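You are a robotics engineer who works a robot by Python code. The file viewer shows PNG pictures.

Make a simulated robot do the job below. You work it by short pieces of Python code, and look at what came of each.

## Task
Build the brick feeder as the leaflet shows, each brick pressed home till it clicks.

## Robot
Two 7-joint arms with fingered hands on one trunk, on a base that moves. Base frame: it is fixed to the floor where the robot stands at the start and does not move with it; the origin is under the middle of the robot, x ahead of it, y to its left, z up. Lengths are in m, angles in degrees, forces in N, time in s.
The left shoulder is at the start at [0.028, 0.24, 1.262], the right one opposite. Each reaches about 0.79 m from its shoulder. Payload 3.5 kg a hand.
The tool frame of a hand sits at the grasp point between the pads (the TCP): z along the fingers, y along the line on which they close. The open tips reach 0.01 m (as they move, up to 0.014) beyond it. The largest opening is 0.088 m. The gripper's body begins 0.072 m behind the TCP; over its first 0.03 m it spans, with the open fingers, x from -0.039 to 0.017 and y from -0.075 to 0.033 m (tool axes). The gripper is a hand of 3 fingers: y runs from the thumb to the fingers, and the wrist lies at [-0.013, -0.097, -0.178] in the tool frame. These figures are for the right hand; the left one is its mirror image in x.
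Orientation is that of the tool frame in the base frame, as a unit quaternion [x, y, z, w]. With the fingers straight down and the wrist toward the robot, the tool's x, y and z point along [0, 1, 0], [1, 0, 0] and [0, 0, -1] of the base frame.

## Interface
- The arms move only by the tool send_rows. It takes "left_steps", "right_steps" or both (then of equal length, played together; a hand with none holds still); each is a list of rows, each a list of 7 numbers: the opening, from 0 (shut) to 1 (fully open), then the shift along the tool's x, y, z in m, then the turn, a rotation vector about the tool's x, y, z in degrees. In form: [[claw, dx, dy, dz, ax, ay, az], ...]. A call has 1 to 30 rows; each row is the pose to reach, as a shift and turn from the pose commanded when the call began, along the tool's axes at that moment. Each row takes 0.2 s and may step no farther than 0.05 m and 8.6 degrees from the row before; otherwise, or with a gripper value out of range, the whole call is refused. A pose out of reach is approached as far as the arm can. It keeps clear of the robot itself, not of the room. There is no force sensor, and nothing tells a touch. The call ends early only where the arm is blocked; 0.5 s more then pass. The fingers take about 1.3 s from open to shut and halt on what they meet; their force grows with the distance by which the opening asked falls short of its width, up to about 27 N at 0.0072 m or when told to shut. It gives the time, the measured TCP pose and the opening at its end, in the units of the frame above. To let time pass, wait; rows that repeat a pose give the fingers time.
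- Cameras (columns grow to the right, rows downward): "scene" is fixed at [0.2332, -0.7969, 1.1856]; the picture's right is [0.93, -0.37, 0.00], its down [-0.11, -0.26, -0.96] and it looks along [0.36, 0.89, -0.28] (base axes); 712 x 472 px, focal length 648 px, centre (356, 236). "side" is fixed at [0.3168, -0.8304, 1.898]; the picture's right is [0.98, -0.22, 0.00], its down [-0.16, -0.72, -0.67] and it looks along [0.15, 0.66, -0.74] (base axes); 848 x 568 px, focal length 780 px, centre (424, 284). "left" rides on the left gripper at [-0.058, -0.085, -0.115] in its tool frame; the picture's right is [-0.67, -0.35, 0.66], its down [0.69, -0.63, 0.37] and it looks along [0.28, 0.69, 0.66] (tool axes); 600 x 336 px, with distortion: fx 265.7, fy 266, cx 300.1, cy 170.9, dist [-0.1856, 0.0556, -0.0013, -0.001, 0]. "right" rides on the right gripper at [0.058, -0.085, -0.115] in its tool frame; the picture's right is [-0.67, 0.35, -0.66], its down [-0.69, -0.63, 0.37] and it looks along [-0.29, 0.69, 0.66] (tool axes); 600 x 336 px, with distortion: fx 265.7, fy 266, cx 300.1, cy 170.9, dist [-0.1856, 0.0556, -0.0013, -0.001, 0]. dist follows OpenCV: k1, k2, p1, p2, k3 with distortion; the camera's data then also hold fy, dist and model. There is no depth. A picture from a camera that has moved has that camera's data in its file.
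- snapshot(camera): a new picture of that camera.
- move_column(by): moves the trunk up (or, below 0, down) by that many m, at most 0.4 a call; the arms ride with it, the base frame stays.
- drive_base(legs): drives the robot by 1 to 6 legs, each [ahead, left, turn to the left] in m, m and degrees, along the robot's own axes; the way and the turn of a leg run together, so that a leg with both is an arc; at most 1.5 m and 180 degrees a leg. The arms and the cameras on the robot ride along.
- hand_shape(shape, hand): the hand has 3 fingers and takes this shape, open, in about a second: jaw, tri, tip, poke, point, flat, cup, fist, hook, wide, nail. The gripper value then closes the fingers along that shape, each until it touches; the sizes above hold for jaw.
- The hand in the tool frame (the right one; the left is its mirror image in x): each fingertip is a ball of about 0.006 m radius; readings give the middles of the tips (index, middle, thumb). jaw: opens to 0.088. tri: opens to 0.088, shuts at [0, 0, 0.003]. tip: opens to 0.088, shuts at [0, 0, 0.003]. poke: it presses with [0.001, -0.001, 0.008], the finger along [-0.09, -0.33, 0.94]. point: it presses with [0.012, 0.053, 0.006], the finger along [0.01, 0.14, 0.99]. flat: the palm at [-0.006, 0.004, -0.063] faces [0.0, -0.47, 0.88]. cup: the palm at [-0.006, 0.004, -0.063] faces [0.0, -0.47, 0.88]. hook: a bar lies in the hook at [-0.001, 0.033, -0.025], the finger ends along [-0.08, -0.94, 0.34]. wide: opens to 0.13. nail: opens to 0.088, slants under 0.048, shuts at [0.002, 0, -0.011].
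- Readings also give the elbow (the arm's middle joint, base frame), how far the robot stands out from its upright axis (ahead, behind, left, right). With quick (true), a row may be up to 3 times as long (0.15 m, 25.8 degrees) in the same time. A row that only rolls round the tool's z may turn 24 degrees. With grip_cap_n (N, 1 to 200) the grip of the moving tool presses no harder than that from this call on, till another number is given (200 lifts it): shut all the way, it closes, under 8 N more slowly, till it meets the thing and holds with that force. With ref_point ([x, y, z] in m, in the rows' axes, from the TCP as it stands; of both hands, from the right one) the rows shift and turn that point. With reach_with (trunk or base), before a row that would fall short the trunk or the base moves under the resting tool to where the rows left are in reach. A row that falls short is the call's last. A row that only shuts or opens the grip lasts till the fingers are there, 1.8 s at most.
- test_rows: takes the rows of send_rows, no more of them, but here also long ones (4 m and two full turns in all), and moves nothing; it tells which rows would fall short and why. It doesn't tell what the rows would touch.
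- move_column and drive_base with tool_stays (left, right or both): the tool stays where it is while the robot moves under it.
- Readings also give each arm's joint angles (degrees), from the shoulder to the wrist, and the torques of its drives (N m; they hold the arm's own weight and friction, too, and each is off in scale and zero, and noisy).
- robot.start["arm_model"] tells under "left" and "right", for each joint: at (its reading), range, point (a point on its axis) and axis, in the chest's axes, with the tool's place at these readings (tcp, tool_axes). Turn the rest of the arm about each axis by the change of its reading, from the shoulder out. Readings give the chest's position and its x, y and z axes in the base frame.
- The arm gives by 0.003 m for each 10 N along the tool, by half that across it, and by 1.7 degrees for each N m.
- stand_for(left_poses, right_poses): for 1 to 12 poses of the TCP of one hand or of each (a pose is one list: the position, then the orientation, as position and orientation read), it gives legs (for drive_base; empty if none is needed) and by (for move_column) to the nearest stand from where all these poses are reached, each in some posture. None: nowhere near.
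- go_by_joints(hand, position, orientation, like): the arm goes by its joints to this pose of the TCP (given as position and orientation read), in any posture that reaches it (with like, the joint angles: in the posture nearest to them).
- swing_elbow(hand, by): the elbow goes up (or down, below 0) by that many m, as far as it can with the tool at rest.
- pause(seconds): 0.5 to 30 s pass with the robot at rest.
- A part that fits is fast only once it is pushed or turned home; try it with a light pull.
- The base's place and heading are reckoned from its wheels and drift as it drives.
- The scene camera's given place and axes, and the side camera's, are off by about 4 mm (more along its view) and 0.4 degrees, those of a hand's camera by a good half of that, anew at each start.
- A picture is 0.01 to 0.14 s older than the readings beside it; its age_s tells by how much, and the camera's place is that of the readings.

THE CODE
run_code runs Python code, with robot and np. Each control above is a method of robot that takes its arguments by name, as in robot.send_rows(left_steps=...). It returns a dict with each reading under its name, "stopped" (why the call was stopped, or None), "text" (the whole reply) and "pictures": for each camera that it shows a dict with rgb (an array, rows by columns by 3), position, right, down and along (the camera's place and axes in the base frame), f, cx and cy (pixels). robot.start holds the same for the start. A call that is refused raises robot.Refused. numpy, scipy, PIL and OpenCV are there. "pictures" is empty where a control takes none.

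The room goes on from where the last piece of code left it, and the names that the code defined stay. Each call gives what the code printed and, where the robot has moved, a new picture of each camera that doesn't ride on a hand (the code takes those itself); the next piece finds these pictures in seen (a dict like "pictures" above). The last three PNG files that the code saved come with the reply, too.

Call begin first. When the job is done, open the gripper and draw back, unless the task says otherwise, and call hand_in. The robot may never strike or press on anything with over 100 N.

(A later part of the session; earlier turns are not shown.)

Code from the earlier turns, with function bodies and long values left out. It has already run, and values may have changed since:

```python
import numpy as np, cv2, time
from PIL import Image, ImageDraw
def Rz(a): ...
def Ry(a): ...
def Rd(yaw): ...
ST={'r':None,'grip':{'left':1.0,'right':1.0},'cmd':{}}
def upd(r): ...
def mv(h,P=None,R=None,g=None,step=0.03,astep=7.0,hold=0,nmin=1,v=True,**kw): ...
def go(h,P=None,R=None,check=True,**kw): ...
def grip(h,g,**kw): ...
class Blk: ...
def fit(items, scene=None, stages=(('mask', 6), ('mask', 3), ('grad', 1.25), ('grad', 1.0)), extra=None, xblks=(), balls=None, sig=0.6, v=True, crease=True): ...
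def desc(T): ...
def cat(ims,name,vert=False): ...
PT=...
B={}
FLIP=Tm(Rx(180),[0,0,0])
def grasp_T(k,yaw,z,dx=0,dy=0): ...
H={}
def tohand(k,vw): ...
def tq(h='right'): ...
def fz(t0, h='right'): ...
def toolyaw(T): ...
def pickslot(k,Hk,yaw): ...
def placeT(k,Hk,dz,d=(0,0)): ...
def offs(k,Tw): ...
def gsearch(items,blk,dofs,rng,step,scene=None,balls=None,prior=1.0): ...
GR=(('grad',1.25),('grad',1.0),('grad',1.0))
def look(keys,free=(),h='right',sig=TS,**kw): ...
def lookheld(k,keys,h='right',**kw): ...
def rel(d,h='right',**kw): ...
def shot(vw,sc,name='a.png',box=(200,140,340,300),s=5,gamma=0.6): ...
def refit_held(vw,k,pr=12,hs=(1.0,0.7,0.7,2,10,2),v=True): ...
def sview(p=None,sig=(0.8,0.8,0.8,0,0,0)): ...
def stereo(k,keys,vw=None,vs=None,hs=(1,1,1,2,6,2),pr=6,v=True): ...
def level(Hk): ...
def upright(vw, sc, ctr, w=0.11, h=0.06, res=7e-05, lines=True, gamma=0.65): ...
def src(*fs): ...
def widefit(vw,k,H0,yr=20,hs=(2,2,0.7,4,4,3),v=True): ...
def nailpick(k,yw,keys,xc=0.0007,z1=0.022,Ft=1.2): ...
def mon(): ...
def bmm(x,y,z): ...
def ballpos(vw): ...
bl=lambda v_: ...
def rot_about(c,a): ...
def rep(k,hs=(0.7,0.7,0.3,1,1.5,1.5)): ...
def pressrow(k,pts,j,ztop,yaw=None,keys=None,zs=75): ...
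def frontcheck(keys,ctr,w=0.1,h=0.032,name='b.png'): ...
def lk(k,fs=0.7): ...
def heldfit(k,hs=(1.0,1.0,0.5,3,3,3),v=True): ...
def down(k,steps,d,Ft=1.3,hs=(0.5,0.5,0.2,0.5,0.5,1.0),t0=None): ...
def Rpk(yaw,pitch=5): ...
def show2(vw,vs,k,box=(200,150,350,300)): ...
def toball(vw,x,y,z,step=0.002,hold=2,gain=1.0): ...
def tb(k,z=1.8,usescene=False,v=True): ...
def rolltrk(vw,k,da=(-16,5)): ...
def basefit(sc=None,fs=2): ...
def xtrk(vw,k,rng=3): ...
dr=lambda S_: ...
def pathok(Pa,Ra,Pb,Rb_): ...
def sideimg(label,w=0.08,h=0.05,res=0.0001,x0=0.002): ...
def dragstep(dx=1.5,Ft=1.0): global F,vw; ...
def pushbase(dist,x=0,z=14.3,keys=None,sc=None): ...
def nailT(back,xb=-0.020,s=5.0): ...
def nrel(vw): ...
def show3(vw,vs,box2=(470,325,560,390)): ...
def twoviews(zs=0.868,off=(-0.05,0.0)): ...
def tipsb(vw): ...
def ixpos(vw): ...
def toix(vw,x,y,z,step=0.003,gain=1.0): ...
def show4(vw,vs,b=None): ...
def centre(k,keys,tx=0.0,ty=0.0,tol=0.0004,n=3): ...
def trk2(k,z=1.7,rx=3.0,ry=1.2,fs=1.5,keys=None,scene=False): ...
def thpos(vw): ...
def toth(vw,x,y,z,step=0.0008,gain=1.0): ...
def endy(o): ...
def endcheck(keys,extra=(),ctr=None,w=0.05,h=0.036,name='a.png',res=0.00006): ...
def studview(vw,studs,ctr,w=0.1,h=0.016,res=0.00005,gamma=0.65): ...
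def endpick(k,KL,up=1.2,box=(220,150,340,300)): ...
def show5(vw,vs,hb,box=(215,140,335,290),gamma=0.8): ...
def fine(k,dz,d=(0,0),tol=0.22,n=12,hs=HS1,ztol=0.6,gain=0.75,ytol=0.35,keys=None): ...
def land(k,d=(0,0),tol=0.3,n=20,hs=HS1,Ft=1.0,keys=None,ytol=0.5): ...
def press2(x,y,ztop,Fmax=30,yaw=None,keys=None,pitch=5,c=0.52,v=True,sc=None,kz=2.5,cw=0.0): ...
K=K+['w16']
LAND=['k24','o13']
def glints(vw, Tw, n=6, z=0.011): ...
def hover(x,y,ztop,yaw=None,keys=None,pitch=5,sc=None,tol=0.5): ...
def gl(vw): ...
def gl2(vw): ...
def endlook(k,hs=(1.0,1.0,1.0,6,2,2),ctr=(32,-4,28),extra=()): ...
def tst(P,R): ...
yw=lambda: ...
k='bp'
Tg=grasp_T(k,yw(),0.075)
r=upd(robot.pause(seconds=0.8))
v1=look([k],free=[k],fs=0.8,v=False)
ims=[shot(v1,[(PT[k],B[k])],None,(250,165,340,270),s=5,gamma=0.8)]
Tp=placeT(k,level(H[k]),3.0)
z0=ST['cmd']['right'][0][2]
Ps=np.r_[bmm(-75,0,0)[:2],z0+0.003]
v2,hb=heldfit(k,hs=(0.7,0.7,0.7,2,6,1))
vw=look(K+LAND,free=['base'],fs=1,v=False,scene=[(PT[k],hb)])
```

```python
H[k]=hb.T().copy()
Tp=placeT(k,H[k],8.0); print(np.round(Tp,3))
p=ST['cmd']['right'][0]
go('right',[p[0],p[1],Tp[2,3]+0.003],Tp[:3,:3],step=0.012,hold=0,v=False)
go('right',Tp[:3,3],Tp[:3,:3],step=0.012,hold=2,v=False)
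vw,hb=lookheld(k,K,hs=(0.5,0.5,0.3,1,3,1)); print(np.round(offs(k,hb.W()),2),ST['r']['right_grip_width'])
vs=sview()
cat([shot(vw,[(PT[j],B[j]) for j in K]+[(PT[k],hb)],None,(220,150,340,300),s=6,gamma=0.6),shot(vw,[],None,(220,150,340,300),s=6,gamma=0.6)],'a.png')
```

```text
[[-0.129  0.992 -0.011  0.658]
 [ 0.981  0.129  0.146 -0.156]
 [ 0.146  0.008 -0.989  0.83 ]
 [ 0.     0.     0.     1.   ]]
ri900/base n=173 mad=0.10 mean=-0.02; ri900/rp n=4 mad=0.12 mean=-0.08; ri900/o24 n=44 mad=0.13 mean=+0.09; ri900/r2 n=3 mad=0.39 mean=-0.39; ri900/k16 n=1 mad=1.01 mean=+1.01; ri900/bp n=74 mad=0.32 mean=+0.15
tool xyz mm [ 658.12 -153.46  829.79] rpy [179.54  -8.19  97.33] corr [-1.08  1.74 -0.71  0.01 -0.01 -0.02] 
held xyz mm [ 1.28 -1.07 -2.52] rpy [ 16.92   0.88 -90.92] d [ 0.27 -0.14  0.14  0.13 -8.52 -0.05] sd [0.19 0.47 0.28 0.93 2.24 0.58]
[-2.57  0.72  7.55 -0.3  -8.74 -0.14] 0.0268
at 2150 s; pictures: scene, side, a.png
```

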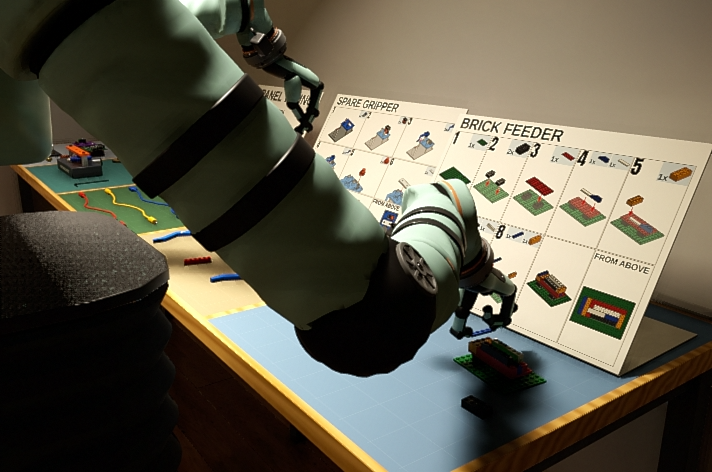

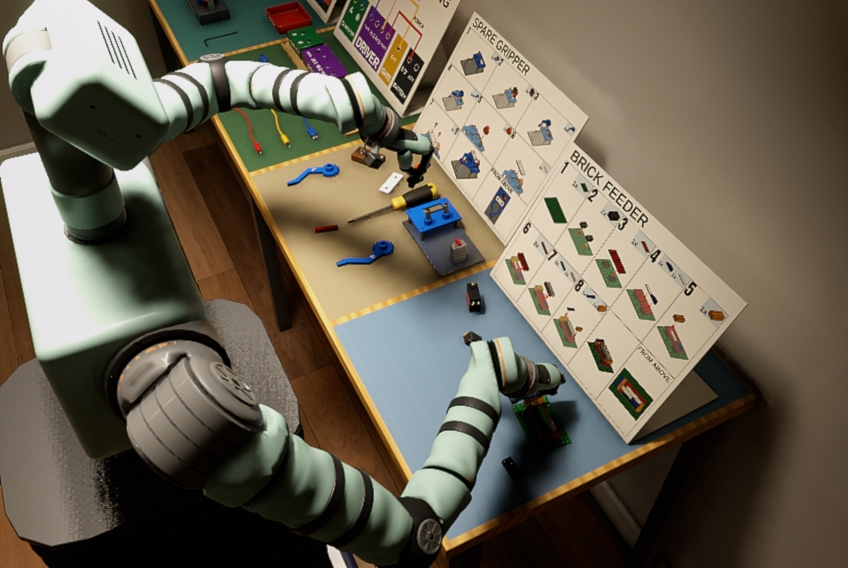

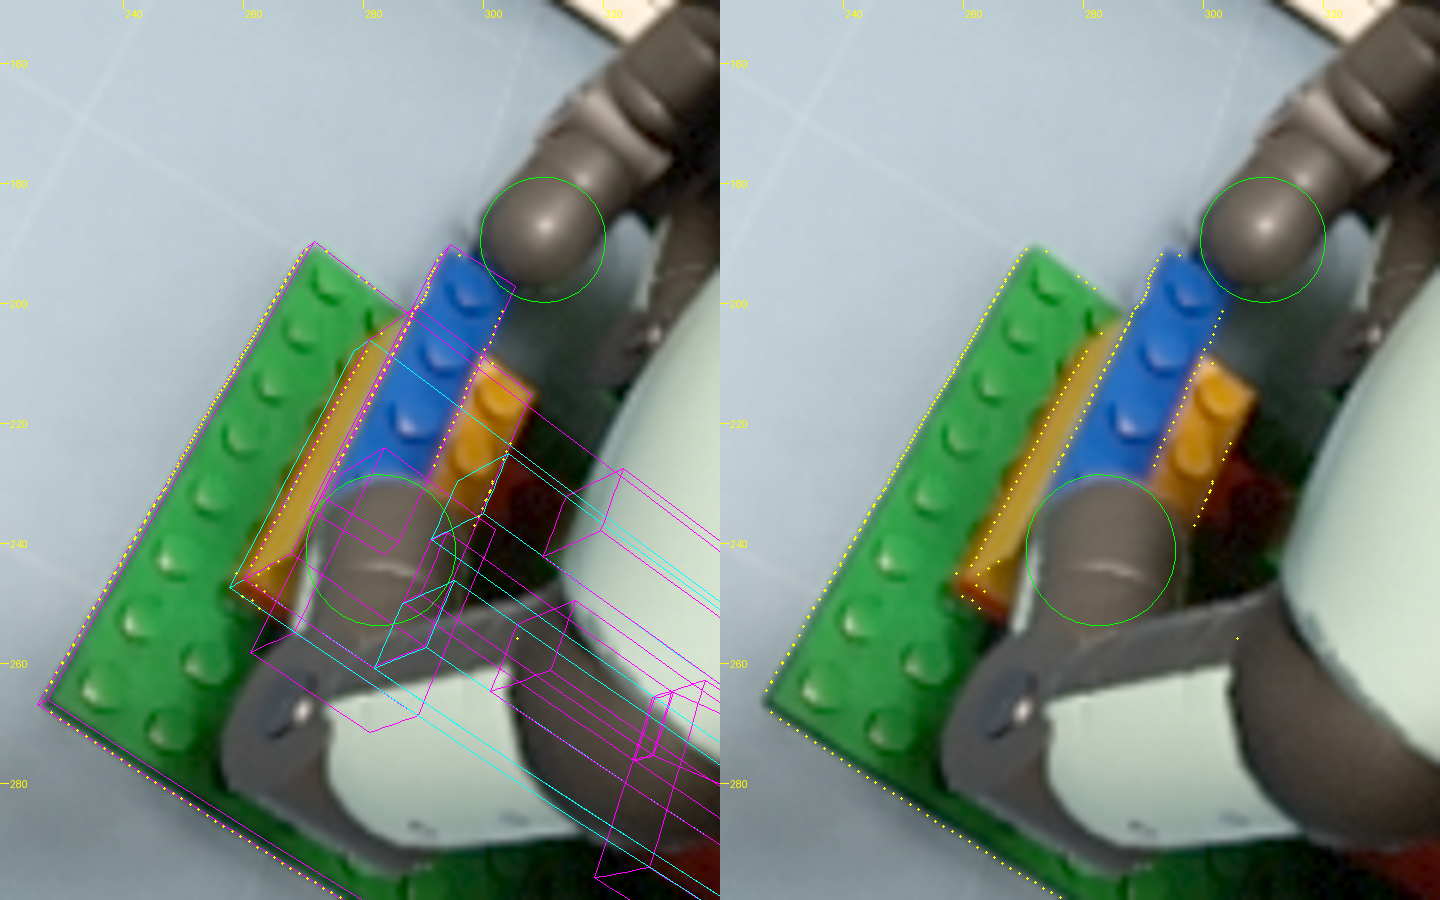

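```python
print(ST['r']['right_fingertips'])
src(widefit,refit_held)
for r0 in (8,17,25,33):
    T0=H[k].copy(); T0[:3,:3]=Ry(-(r0-8.4))@T0[:3,:3]
    h2=Blk(T0,(1,0.7,0.7,1,8,1),parent=vw.tool); it=[(vw,PT[k],h2)]
    gsearch(it,h2,[0,1,5],[1,1,2],[.2,.2,.5]); fit(it,stages=GR,v=True); print(r0,desc(T0@FLIP),'->',desc(h2.T()@FLIP),np.round(offs(k,h2.W()),2))
im=Image.fromarray(seen['scene']['rgb']).crop((440,300,540,380)).resize((1000,800),Image.BICUBIC)
im=Image.fromarray((255*(np.array(im)/255.)**0.5).astype(np.uint8)); im.save('a.png')
```

```text
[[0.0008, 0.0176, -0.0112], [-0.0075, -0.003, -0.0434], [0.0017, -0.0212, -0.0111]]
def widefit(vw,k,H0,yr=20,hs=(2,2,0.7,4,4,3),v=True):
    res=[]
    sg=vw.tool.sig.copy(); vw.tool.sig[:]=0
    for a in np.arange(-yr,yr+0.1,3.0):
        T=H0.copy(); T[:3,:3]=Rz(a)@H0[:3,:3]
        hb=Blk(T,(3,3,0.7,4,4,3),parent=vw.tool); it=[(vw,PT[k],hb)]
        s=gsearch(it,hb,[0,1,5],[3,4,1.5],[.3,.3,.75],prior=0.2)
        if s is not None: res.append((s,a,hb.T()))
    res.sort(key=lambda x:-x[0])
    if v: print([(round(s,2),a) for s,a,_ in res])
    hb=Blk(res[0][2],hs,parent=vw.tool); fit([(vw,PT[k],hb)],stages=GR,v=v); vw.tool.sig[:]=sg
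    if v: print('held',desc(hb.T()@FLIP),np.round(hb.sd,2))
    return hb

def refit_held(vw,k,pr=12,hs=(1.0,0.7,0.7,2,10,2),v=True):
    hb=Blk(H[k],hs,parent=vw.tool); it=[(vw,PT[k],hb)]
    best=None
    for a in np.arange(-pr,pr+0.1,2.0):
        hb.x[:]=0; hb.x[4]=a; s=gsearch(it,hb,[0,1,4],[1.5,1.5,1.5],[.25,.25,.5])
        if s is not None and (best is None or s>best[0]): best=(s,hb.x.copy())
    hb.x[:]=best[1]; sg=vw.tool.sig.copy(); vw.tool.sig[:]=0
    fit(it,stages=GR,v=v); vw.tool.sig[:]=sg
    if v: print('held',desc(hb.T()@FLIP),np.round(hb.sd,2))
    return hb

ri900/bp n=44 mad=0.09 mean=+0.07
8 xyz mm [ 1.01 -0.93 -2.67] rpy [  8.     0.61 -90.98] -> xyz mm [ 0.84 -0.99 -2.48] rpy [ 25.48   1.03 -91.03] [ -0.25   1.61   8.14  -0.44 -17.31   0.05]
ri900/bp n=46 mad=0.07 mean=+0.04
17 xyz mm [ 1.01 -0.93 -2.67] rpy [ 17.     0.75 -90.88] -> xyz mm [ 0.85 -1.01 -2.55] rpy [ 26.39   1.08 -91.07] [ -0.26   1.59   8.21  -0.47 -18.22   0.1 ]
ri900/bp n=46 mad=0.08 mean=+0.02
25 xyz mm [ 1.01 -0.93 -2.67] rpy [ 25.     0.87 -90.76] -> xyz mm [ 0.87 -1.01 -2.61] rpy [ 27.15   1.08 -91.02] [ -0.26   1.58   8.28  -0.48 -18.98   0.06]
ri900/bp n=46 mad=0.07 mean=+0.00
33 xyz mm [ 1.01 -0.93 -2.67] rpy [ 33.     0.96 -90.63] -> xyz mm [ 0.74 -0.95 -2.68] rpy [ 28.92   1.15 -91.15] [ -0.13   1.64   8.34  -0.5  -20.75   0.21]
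at 2150 s; pictures: a.png
```

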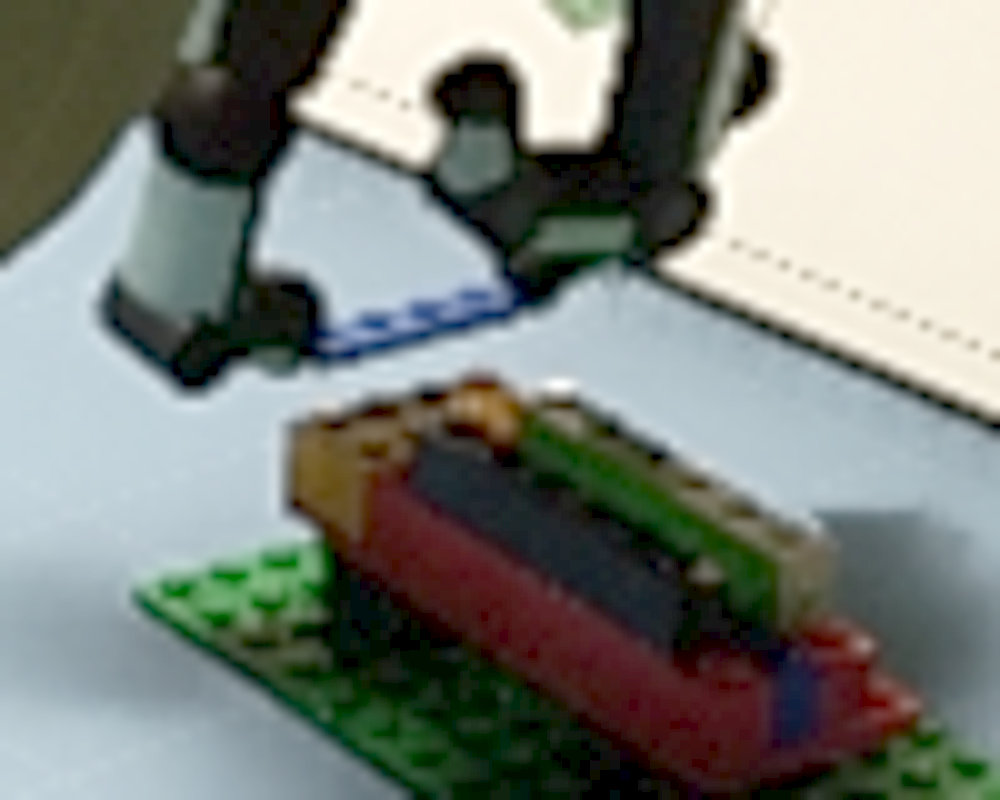

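```python
T0=H[k].copy(); T0[:3,:3]=Ry(-(26-8.4))@T0[:3,:3]; T0[:3,3]=[0.00085,-0.001,-0.00252]; H[k]=T0; print(desc(H[k]@FLIP))
Rb=B['base'].W()[:3,:3]
t0=tq()
rel(Rb@np.array([2.7,-0.8,-4.0]),step=0.003,hold=1)
HB=(0.5,0.5,0.3,1,6,1)
vw,hb=lookheld(k,K,hs=HB); o=offs(k,hb.W()); print(np.round(o,2),ST['r']['right_grip_width'],fz(t0),ST['r']['right_fingertips'][::2])
def two(vw,hb,box=(240,165,330,275),s=8,gamma=0.6):
    cat([shot(vw,[(PT[j],B[j]) for j in ('base','o24')]+[(PT[k],hb)],None,box,s=s,gamma=gamma),Image.fromarray((255*(np.array(Image.fromarray(vw.p['rgb']).crop(box).resize(((box[2]-box[0])*s,(box[3]-box[1])*s),Image.BICUBIC))/255.)**gamma).astype(np.uint8))],'a.png')
two(vw,hb)
```

```text
xyz mm [ 0.85 -1.   -2.52] rpy [ 26.     0.88 -90.75]
ri902/base n=169 mad=0.18 mean=+0.01; ri902/k1 n=4 mad=0.12 mean=+0.12; ri902/rp n=6 mad=0.21 mean=-0.21; ri902/o24 n=76 mad=0.15 mean=+0.06; ri902/r2 n=7 mad=0.48 mean=-0.48; ri902/k16 n=4 mad=0.39 mean=+0.23; ri902/bp n=47 mad=0.07 mean=+0.04
tool xyz mm [ 657.42 -157.46  825.13] rpy [179.46  -8.15  97.38] corr [-1.18  2.14  0.33  0.06 -0.01  0.02] 
held xyz mm [ 0.86 -0.97 -2.52] rpy [ 25.3    1.17 -91.35] d [ 0.01  0.03  0.    0.3   0.69 -0.59] sd [0.28 0.39 0.27 0.88 4.54 0.58]
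[  1.7   -0.47   2.82  -0.37 -17.17   0.4 ] 0.0268 -0.25674487575840343 [[0.0008, 0.0176, -0.0112], [0.0017, -0.0212, -0.0111]]
at 2151 s; pictures: scene, side, a.png
```

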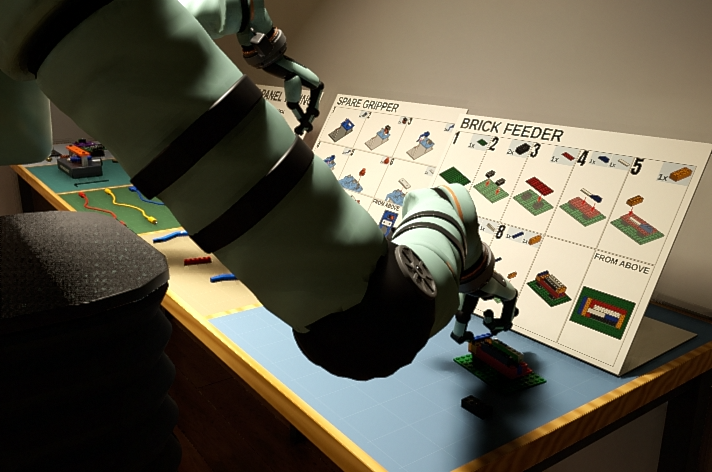

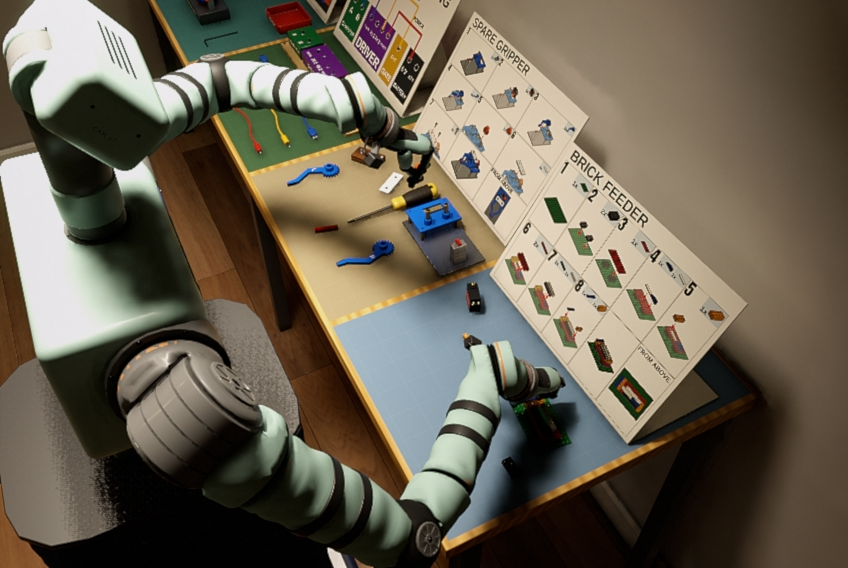

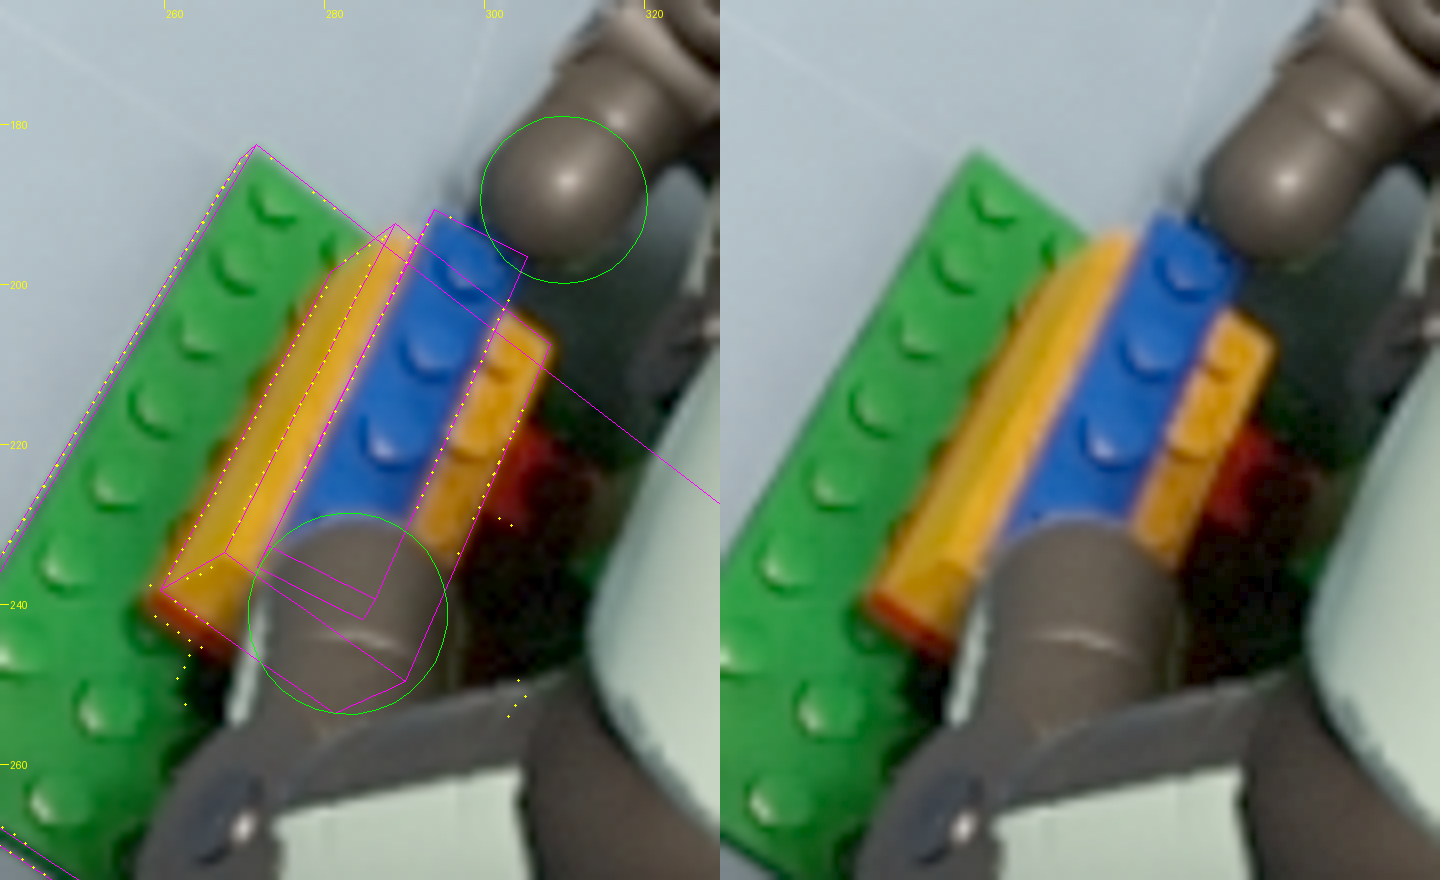

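```python
def stepto(tx,ty,dz,gain=0.7,hs=HB,hold=2,keys=None):
    global vw,hb,o
    e=np.array([tx-o[0],ty-o[1],0])*gain
    pc,Rc=ST['cmd']['right']; dR=Rz(-o[5]*0.4); c=hb.W()[:3,3]-vw.tool.W()[:3,3]
    mv('right',pc+B['base'].W()[:3,:3]@(e+[0,0,dz])*1e-3+c-dR@c,dR@Rc,step=0.002,hold=hold,v=False); F=fz(t0)
    vw,hb=lookheld(k,keys or K,hs=hs,v=False); o=offs(k,hb.W()); print(np.round(o,2),'F',round(F,1),'hand',np.round(hb.x,2),'corr',np.round(vw.tool.x[:3],1),ST['r']['right_grip_width'])
    return F
stepto(-0.3,0,0.2); stepto(-0.3,0,0.0)
if abs(o[0]+0.3)>0.35 or abs(o[1])>0.3: stepto(-0.3,0,0.0)
two(vw,hb)
```

```text
[  0.17   0.19   3.87  -0.6  -18.16   0.5 ] F 0.3 hand [ 0.   -0.01 -0.01  0.32 -0.22 -0.58] corr [-0.4  2.   0.2] 0.0268
[  0.28   0.19   3.81  -0.6  -18.22   0.57] F -0.1 hand [-0.   -0.02 -0.02  0.34 -0.28 -0.64] corr [-0.3  2.1  0.2] 0.0268
[ -1.21  -0.79   3.76  -0.5  -17.53  -0.03] F -0.6 hand [ 0.01 -0.01  0.    0.35 -0.09 -0.65] corr [-0.6  3.  -1.1] 0.0268
at 2153 s; pictures: scene, side, a.png
```

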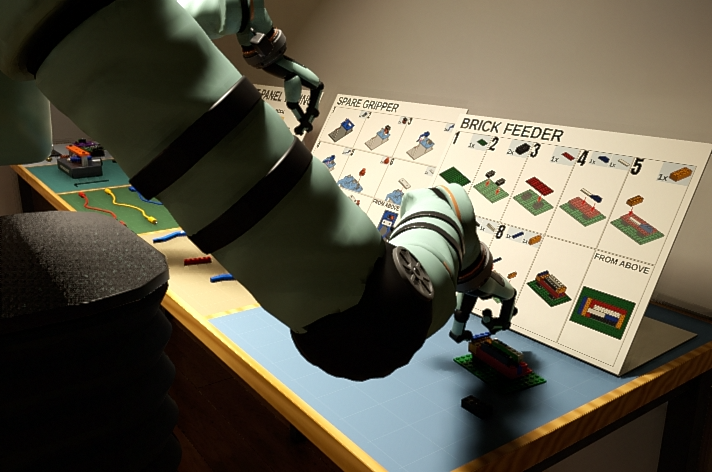

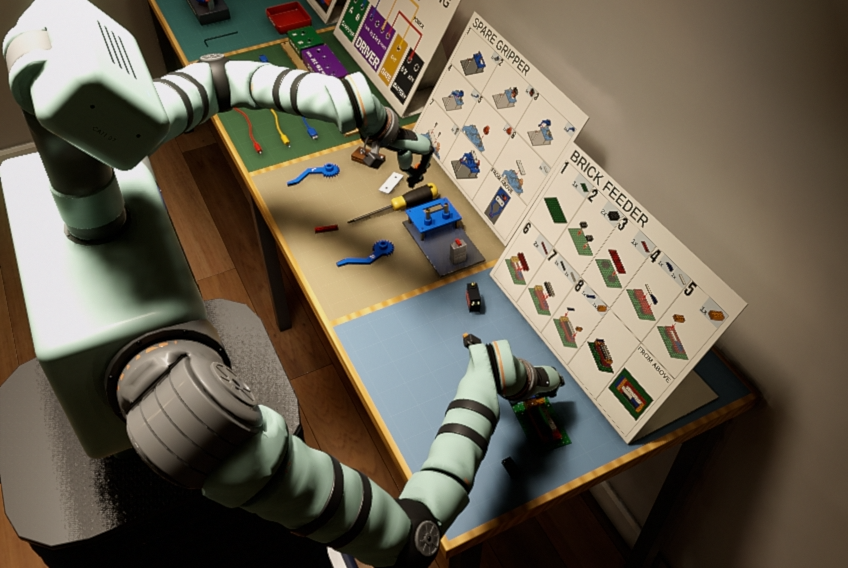

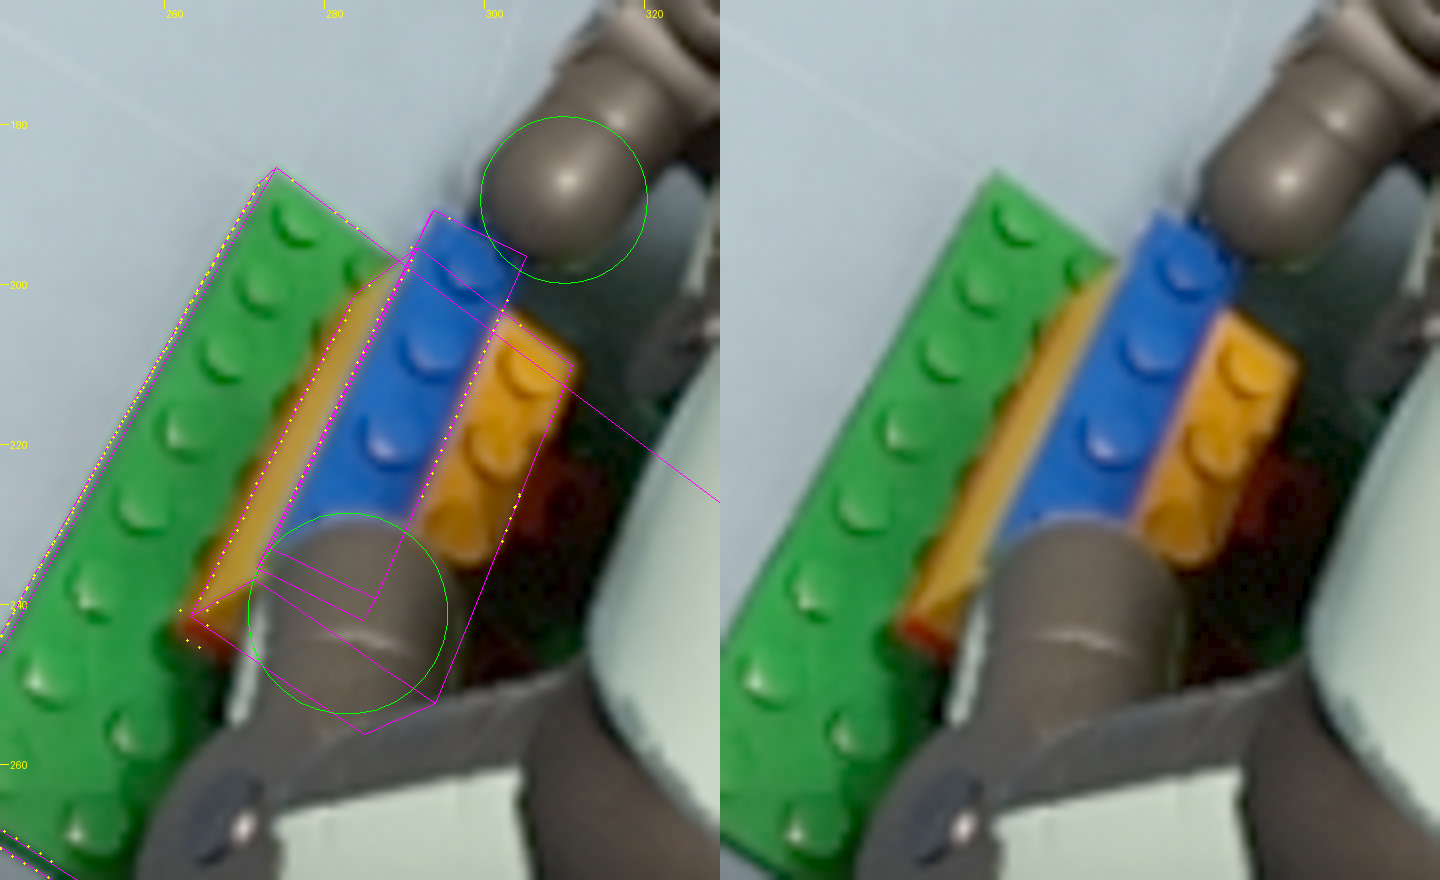

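```python
for n in range(7):
    good=abs(o[0]+0.4)<0.7 and abs(o[1])<0.5
    F=stepto(-0.4,0,-0.6 if (good or o[2]>3.2) else 0.0,gain=0.55)
    if F>1.0 or o[2]<1.6: break
two(vw,hb)
```

```text
[ -0.7   -0.37   3.99  -0.38 -17.34  -0.17] F -0.1 hand [ 0.04 -0.01  0.02  0.3   0.04 -0.53] corr [-0.2  2.6 -0.9] 0.0268
[ -0.24   0.23   3.19  -0.44 -18.15  -0.45] F -0.4 hand [ 0.07 -0.02  0.02  0.19 -0.71 -0.28] corr [0.5 1.9 0.1] 0.0268
[ -0.28  -0.41   2.8   -0.45 -17.55  -0.51] F -0.2 hand [ 0.02 -0.03  0.04  0.18 -0.09 -0.22] corr [-0.5  1.  -0.6] 0.0268
[ -0.44   0.98   1.71  -0.32 -17.62   0.5 ] F 0.2 hand [ 0.06  0.08 -0.06  0.25 -0.13 -0.6 ] corr [-0.9  1.2  0.2] 0.0268
[ -0.37   0.48   1.25  -0.34 -15.4    0.43] F 0.3 hand [ 0.07  0.11 -0.03  0.27  2.11 -0.64] corr [-0.9  1.2  0.1] 0.0268
at 2156 s; pictures: scene, side, a.png
```

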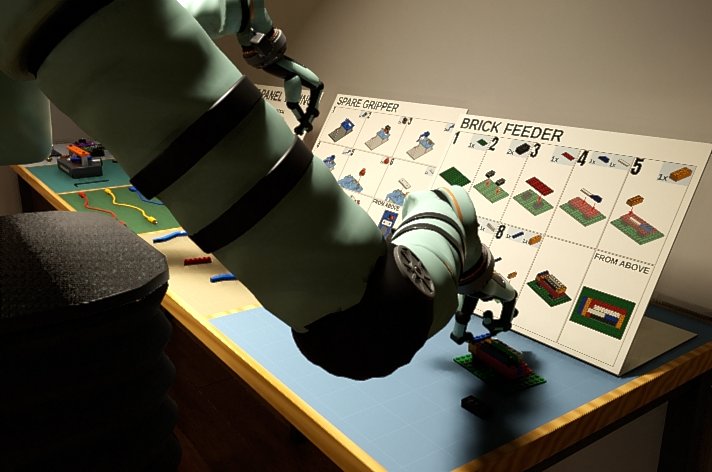

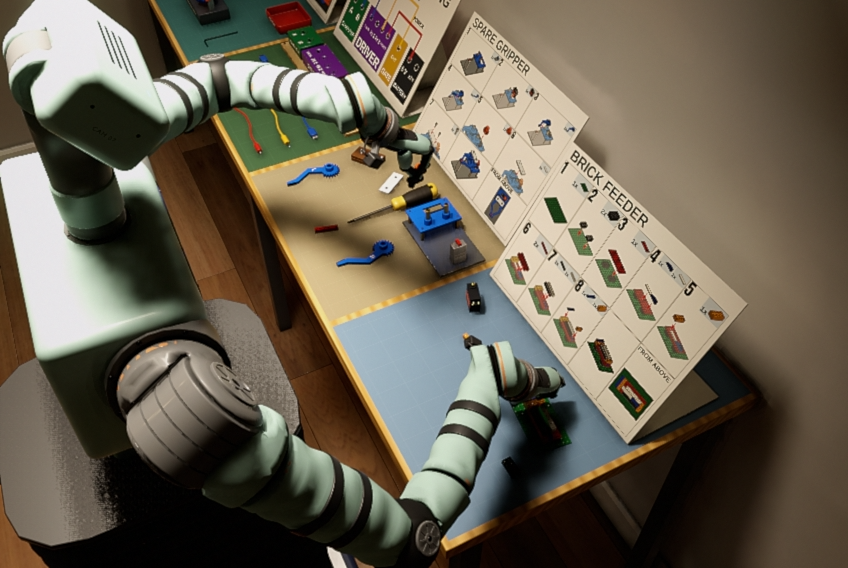

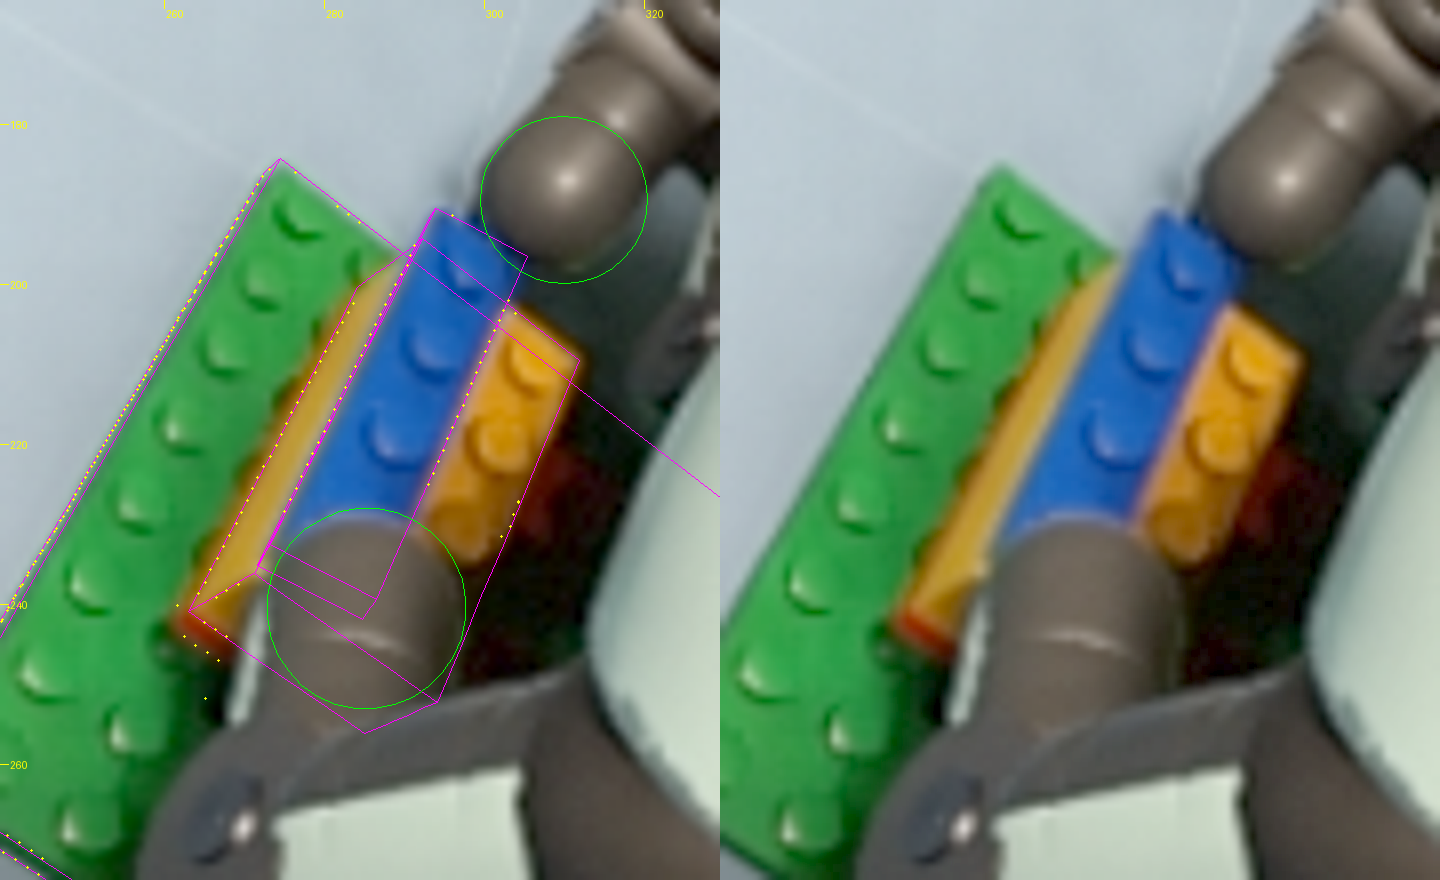

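```python
HB2=(0.5,0.5,0.3,1,12,1)
for n in range(4):
    F=stepto(0.05,0,-0.4,gain=0.7,hs=HB2)
    if F>1.2 or abs(o[4])<5: break
two(vw,hb)
```

```text
[ -0.43   0.02   1.38  -0.43 -15.08   0.04] F 1.6 hand [ 0.07  0.15 -0.03  0.3   2.42 -0.72] corr [ 0.1  2.4 -0.1] 0.0268
at 2157 s; pictures: scene, side, a.png
```

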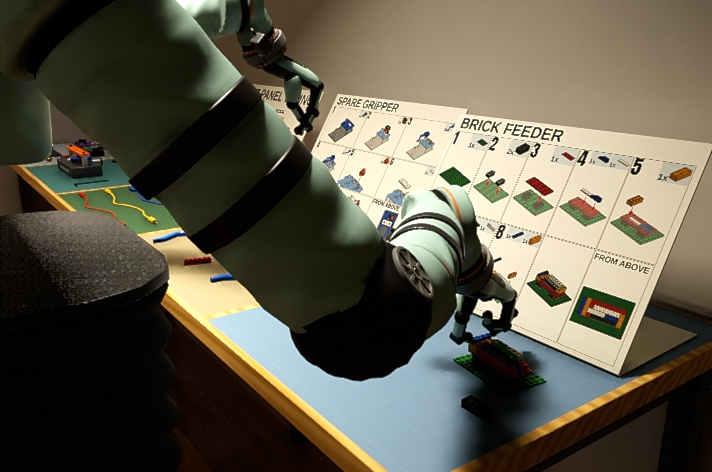

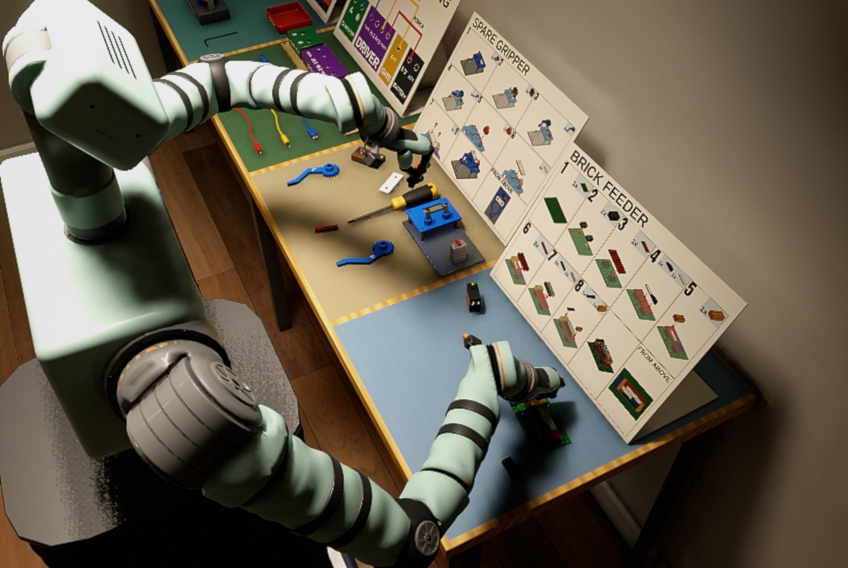

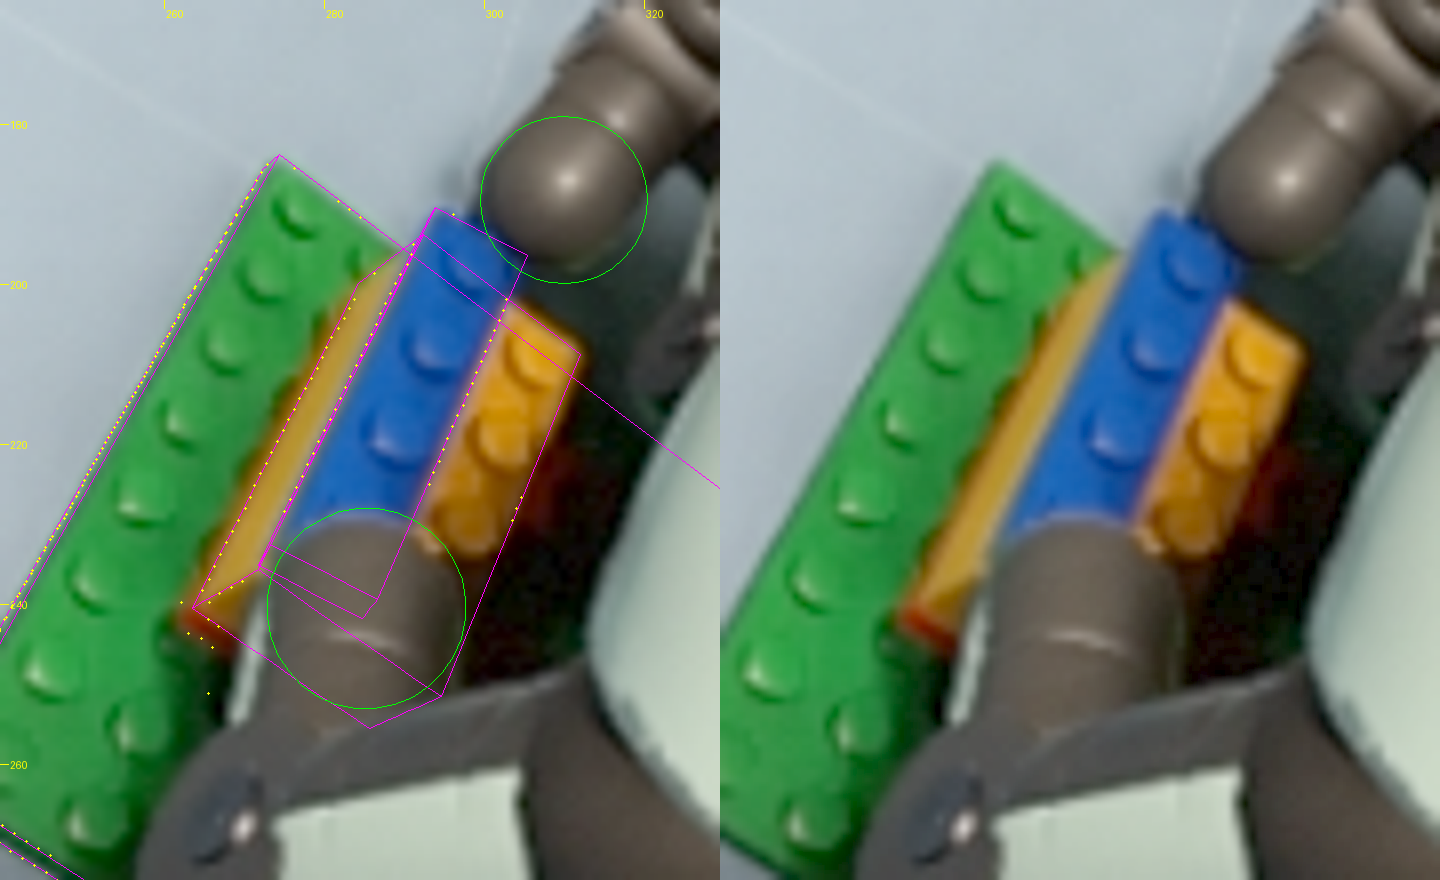

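```python
stepto(0.5,0,0.7,gain=0.6,hs=HB2)
for n in range(3):
    if o[0]>0.1 and abs(o[1])<0.35: break
    stepto(0.5,0,0.0 if o[2]>1.45 else 0.25,gain=0.6,hs=HB2)
two(vw,hb)
```

```text
[ -0.45  -0.14   1.71  -0.48 -17.68  -0.15] F -0.2 hand [ 0.06  0.09 -0.06  0.27 -0.18 -0.65] corr [ 0.5  2.4 -0.1] 0.0268
[  0.01   0.37   2.14  -0.51 -17.73  -0.16] F -0.2 hand [ 0.08  0.07 -0.02  0.28 -0.23 -0.65] corr [-0.5  1.3  0.1] 0.0268
[  0.87   0.62   1.14  -0.42 -17.64  -0.34] F 0.1 hand [ 0.09  0.15 -0.09  0.16 -0.19 -0.56] corr [-0.7  3.3  0. ] 0.0268
[  0.92   0.09   1.52  -0.52 -18.04  -0.11] F -0.1 hand [ 0.07  0.07 -0.07  0.3  -0.6  -0.74] corr [-0.8  3.4  0.1] 0.0268
at 2160 s; pictures: scene, side, a.png
```

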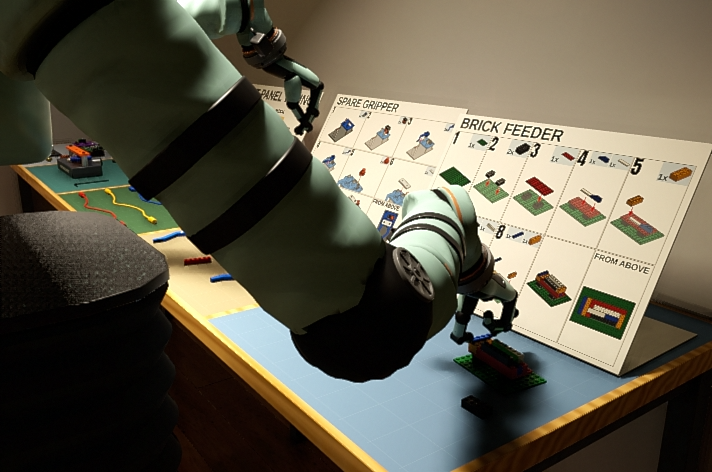

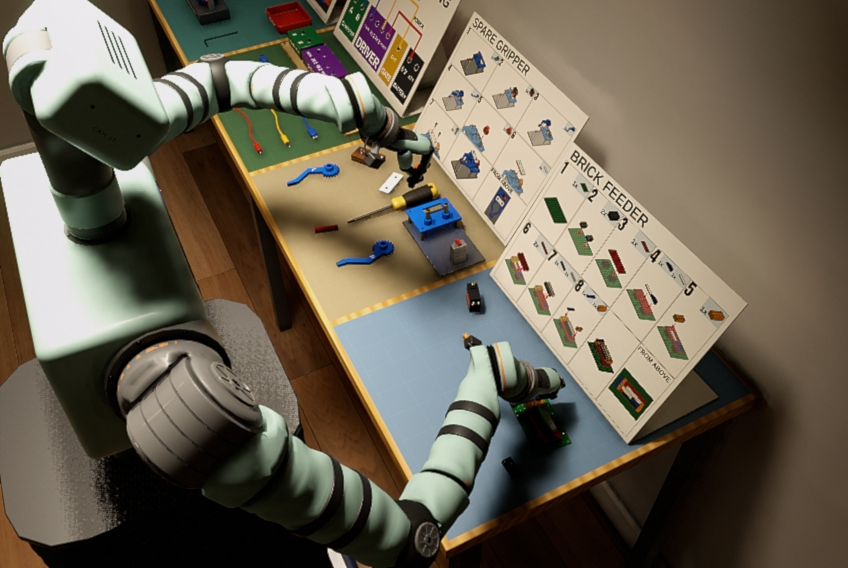

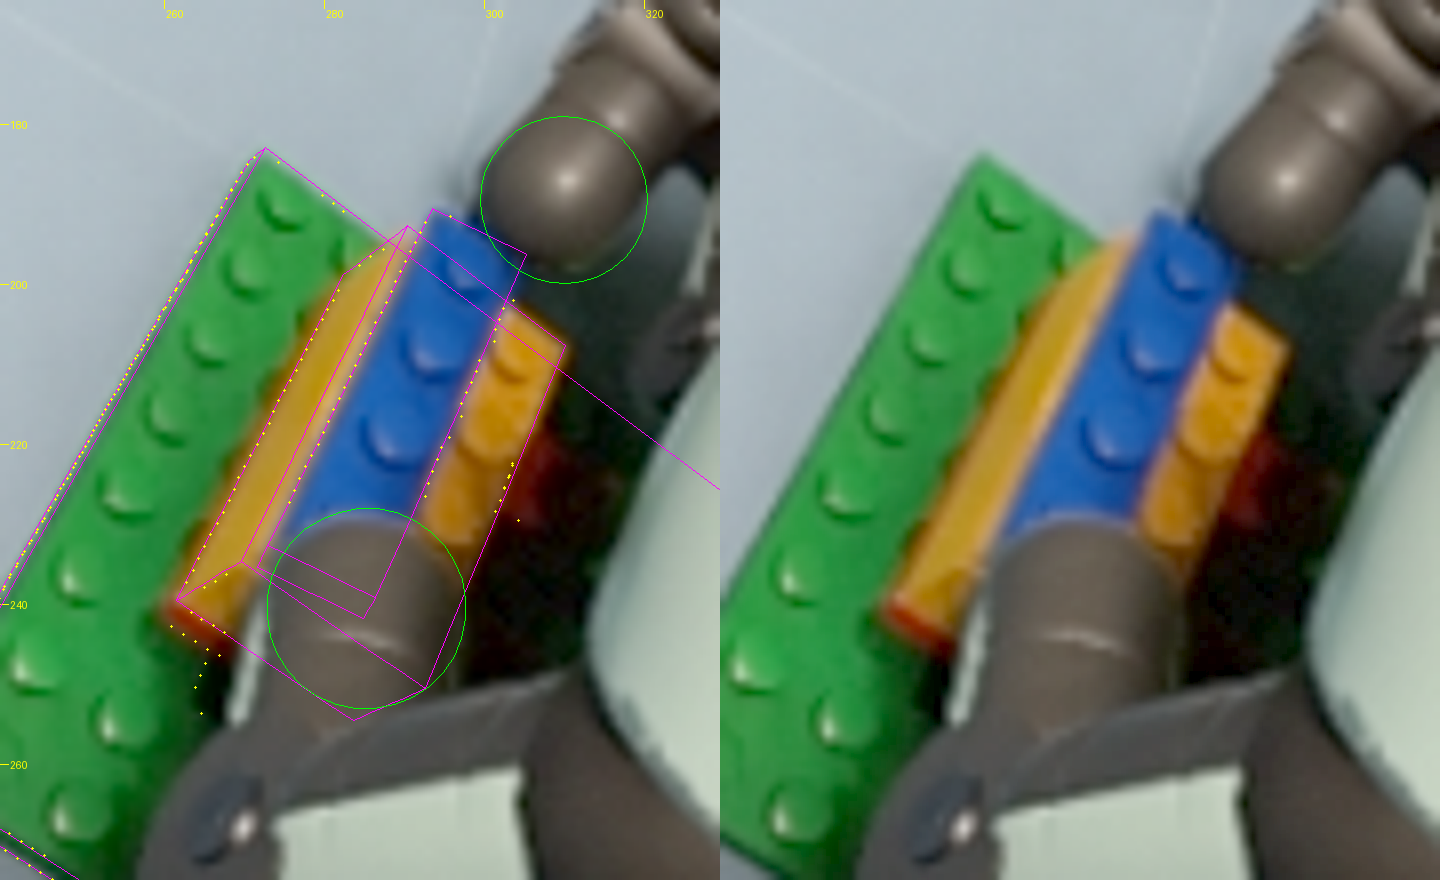

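```python
H[k]=hb.T().copy()
vw_,vs_,hb_=stereo(k,K,hs=(1,1,1.5,1,4,1),pr=0,v=True)
print(np.round(offs(k,hb_.W()),2),vw_.tool.x,vs_.loc.x)
sc=[(PT[j],B[j]) for j in K]+[(PT[k],hb_)]
ctr=bmm(-30,0,26)
cat([upright(vs_,sc,ctr,w=0.07,h=0.045,res=0.00008,gamma=0.45),upright(vs_,sc,ctr,w=0.07,h=0.045,res=0.00008,lines=False,gamma=0.45)],'a.png')
```

```text
ri916/base n=166 mad=0.22 mean=-0.01; ri916/k1 n=4 mad=0.10 mean=+0.07; ri916/rp n=5 mad=0.31 mean=-0.31; ri916/o24 n=44 mad=0.16 mean=+0.11; ri916/r2 n=4 mad=0.74 mean=-0.74; sc917/base n=58 mad=0.09 mean=-0.04; sc917/k1 n=2 mad=0.28 mean=+0.28; sc917/rp n=11 mad=0.22 mean=+0.17; sc917/o24 n=7 mad=0.10 mean=+0.06; sc917/r1 n=23 mad=0.36 mean=-0.36; sc917/r2 n=3 mad=0.09 mean=-0.03; sc917/w16 n=2 mad=0.11 mean=-0.11; sc917/k16 n=26 mad=0.39 mean=+0.27; ri916/bp n=44 mad=0.05 mean=-0.03; sc917/bp n=19 mad=0.22 mean=-0.18
held xyz mm [ 0.84 -0.79 -2.33] rpy [ 24.11   1.19 -91.72] [0.21 0.55 0.42 0.83 2.02 0.56]
[  0.98   0.26   1.17  -0.46 -15.56   0.1 ] [-0.7527  3.3358 -0.0326  0.0696 -0.027  -0.1678] [-1.2337  1.6466  1.0058  0.      0.      0.    ]
at 2160 s; pictures: a.png
```

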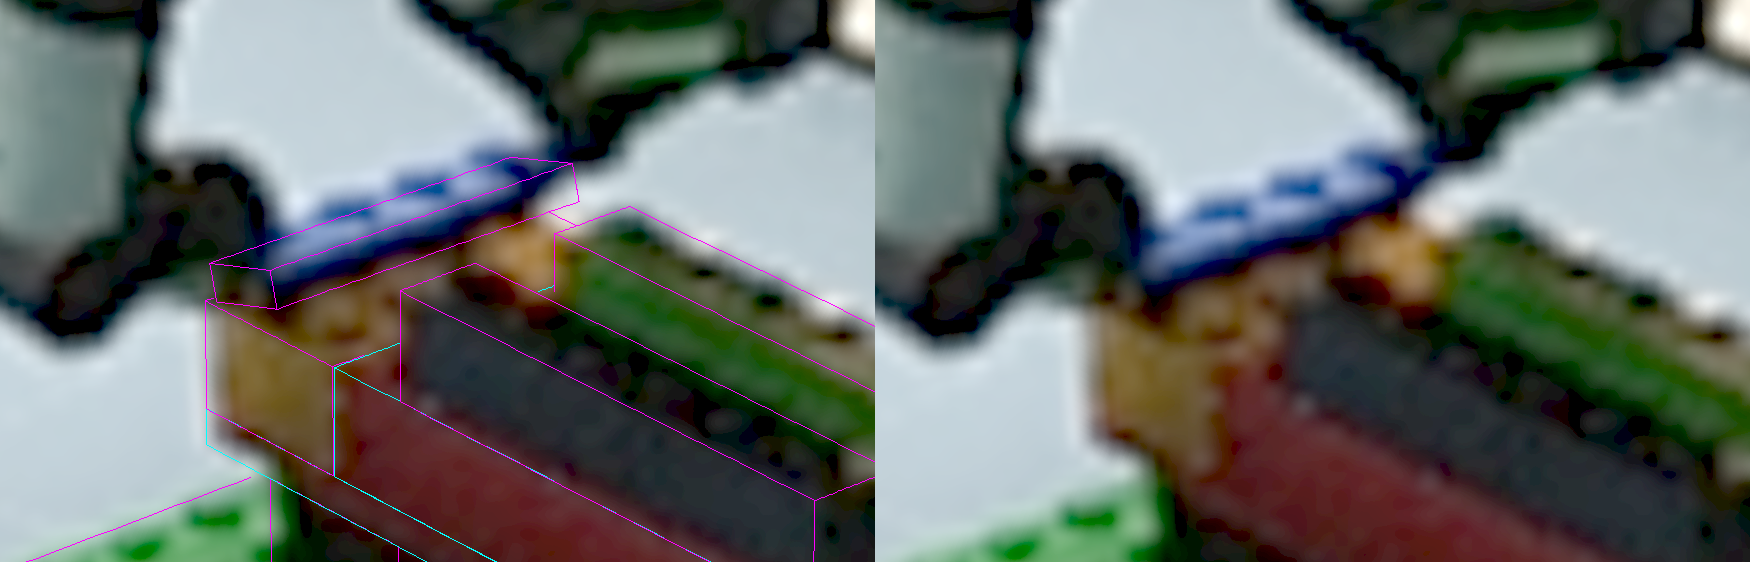

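```python
for n in range(4):
    F=stepto(0.6,0,-0.45,gain=0.3,hs=HB2)
    if F>1.8 or abs(o[4])<5: break
two(vw,hb)
```

```text
[  0.1   -0.59   1.92  -0.45 -17.03   0.47] F 0.1 hand [ 0.    0.01  0.01  0.04  0.98 -0.01] corr [-1.1  2.  -0.5] 0.0268
[ -0.3   -0.77   1.63  -0.42 -17.7   -0.08] F 0.4 hand [ 0.07  0.15 -0.08 -0.07  0.38 -0.06] corr [-1.1  2.2 -0.5] 0.0268
[ -0.12  -0.57   1.6   -0.38 -15.21   0.55] F 0.9 hand [ 0.07  0.15 -0.04  0.15  3.04 -0.53] corr [-0.   1.7 -0.2] 0.0268
[  0.19  -0.28   1.46  -0.41 -17.93  -0.07] F 2.7 hand [ 0.04  0.12 -0.08 -0.08  0.31  0.02] corr [-0.2  1.7 -0.2] 0.0272
at 2163 s; pictures: scene, side, a.png
```

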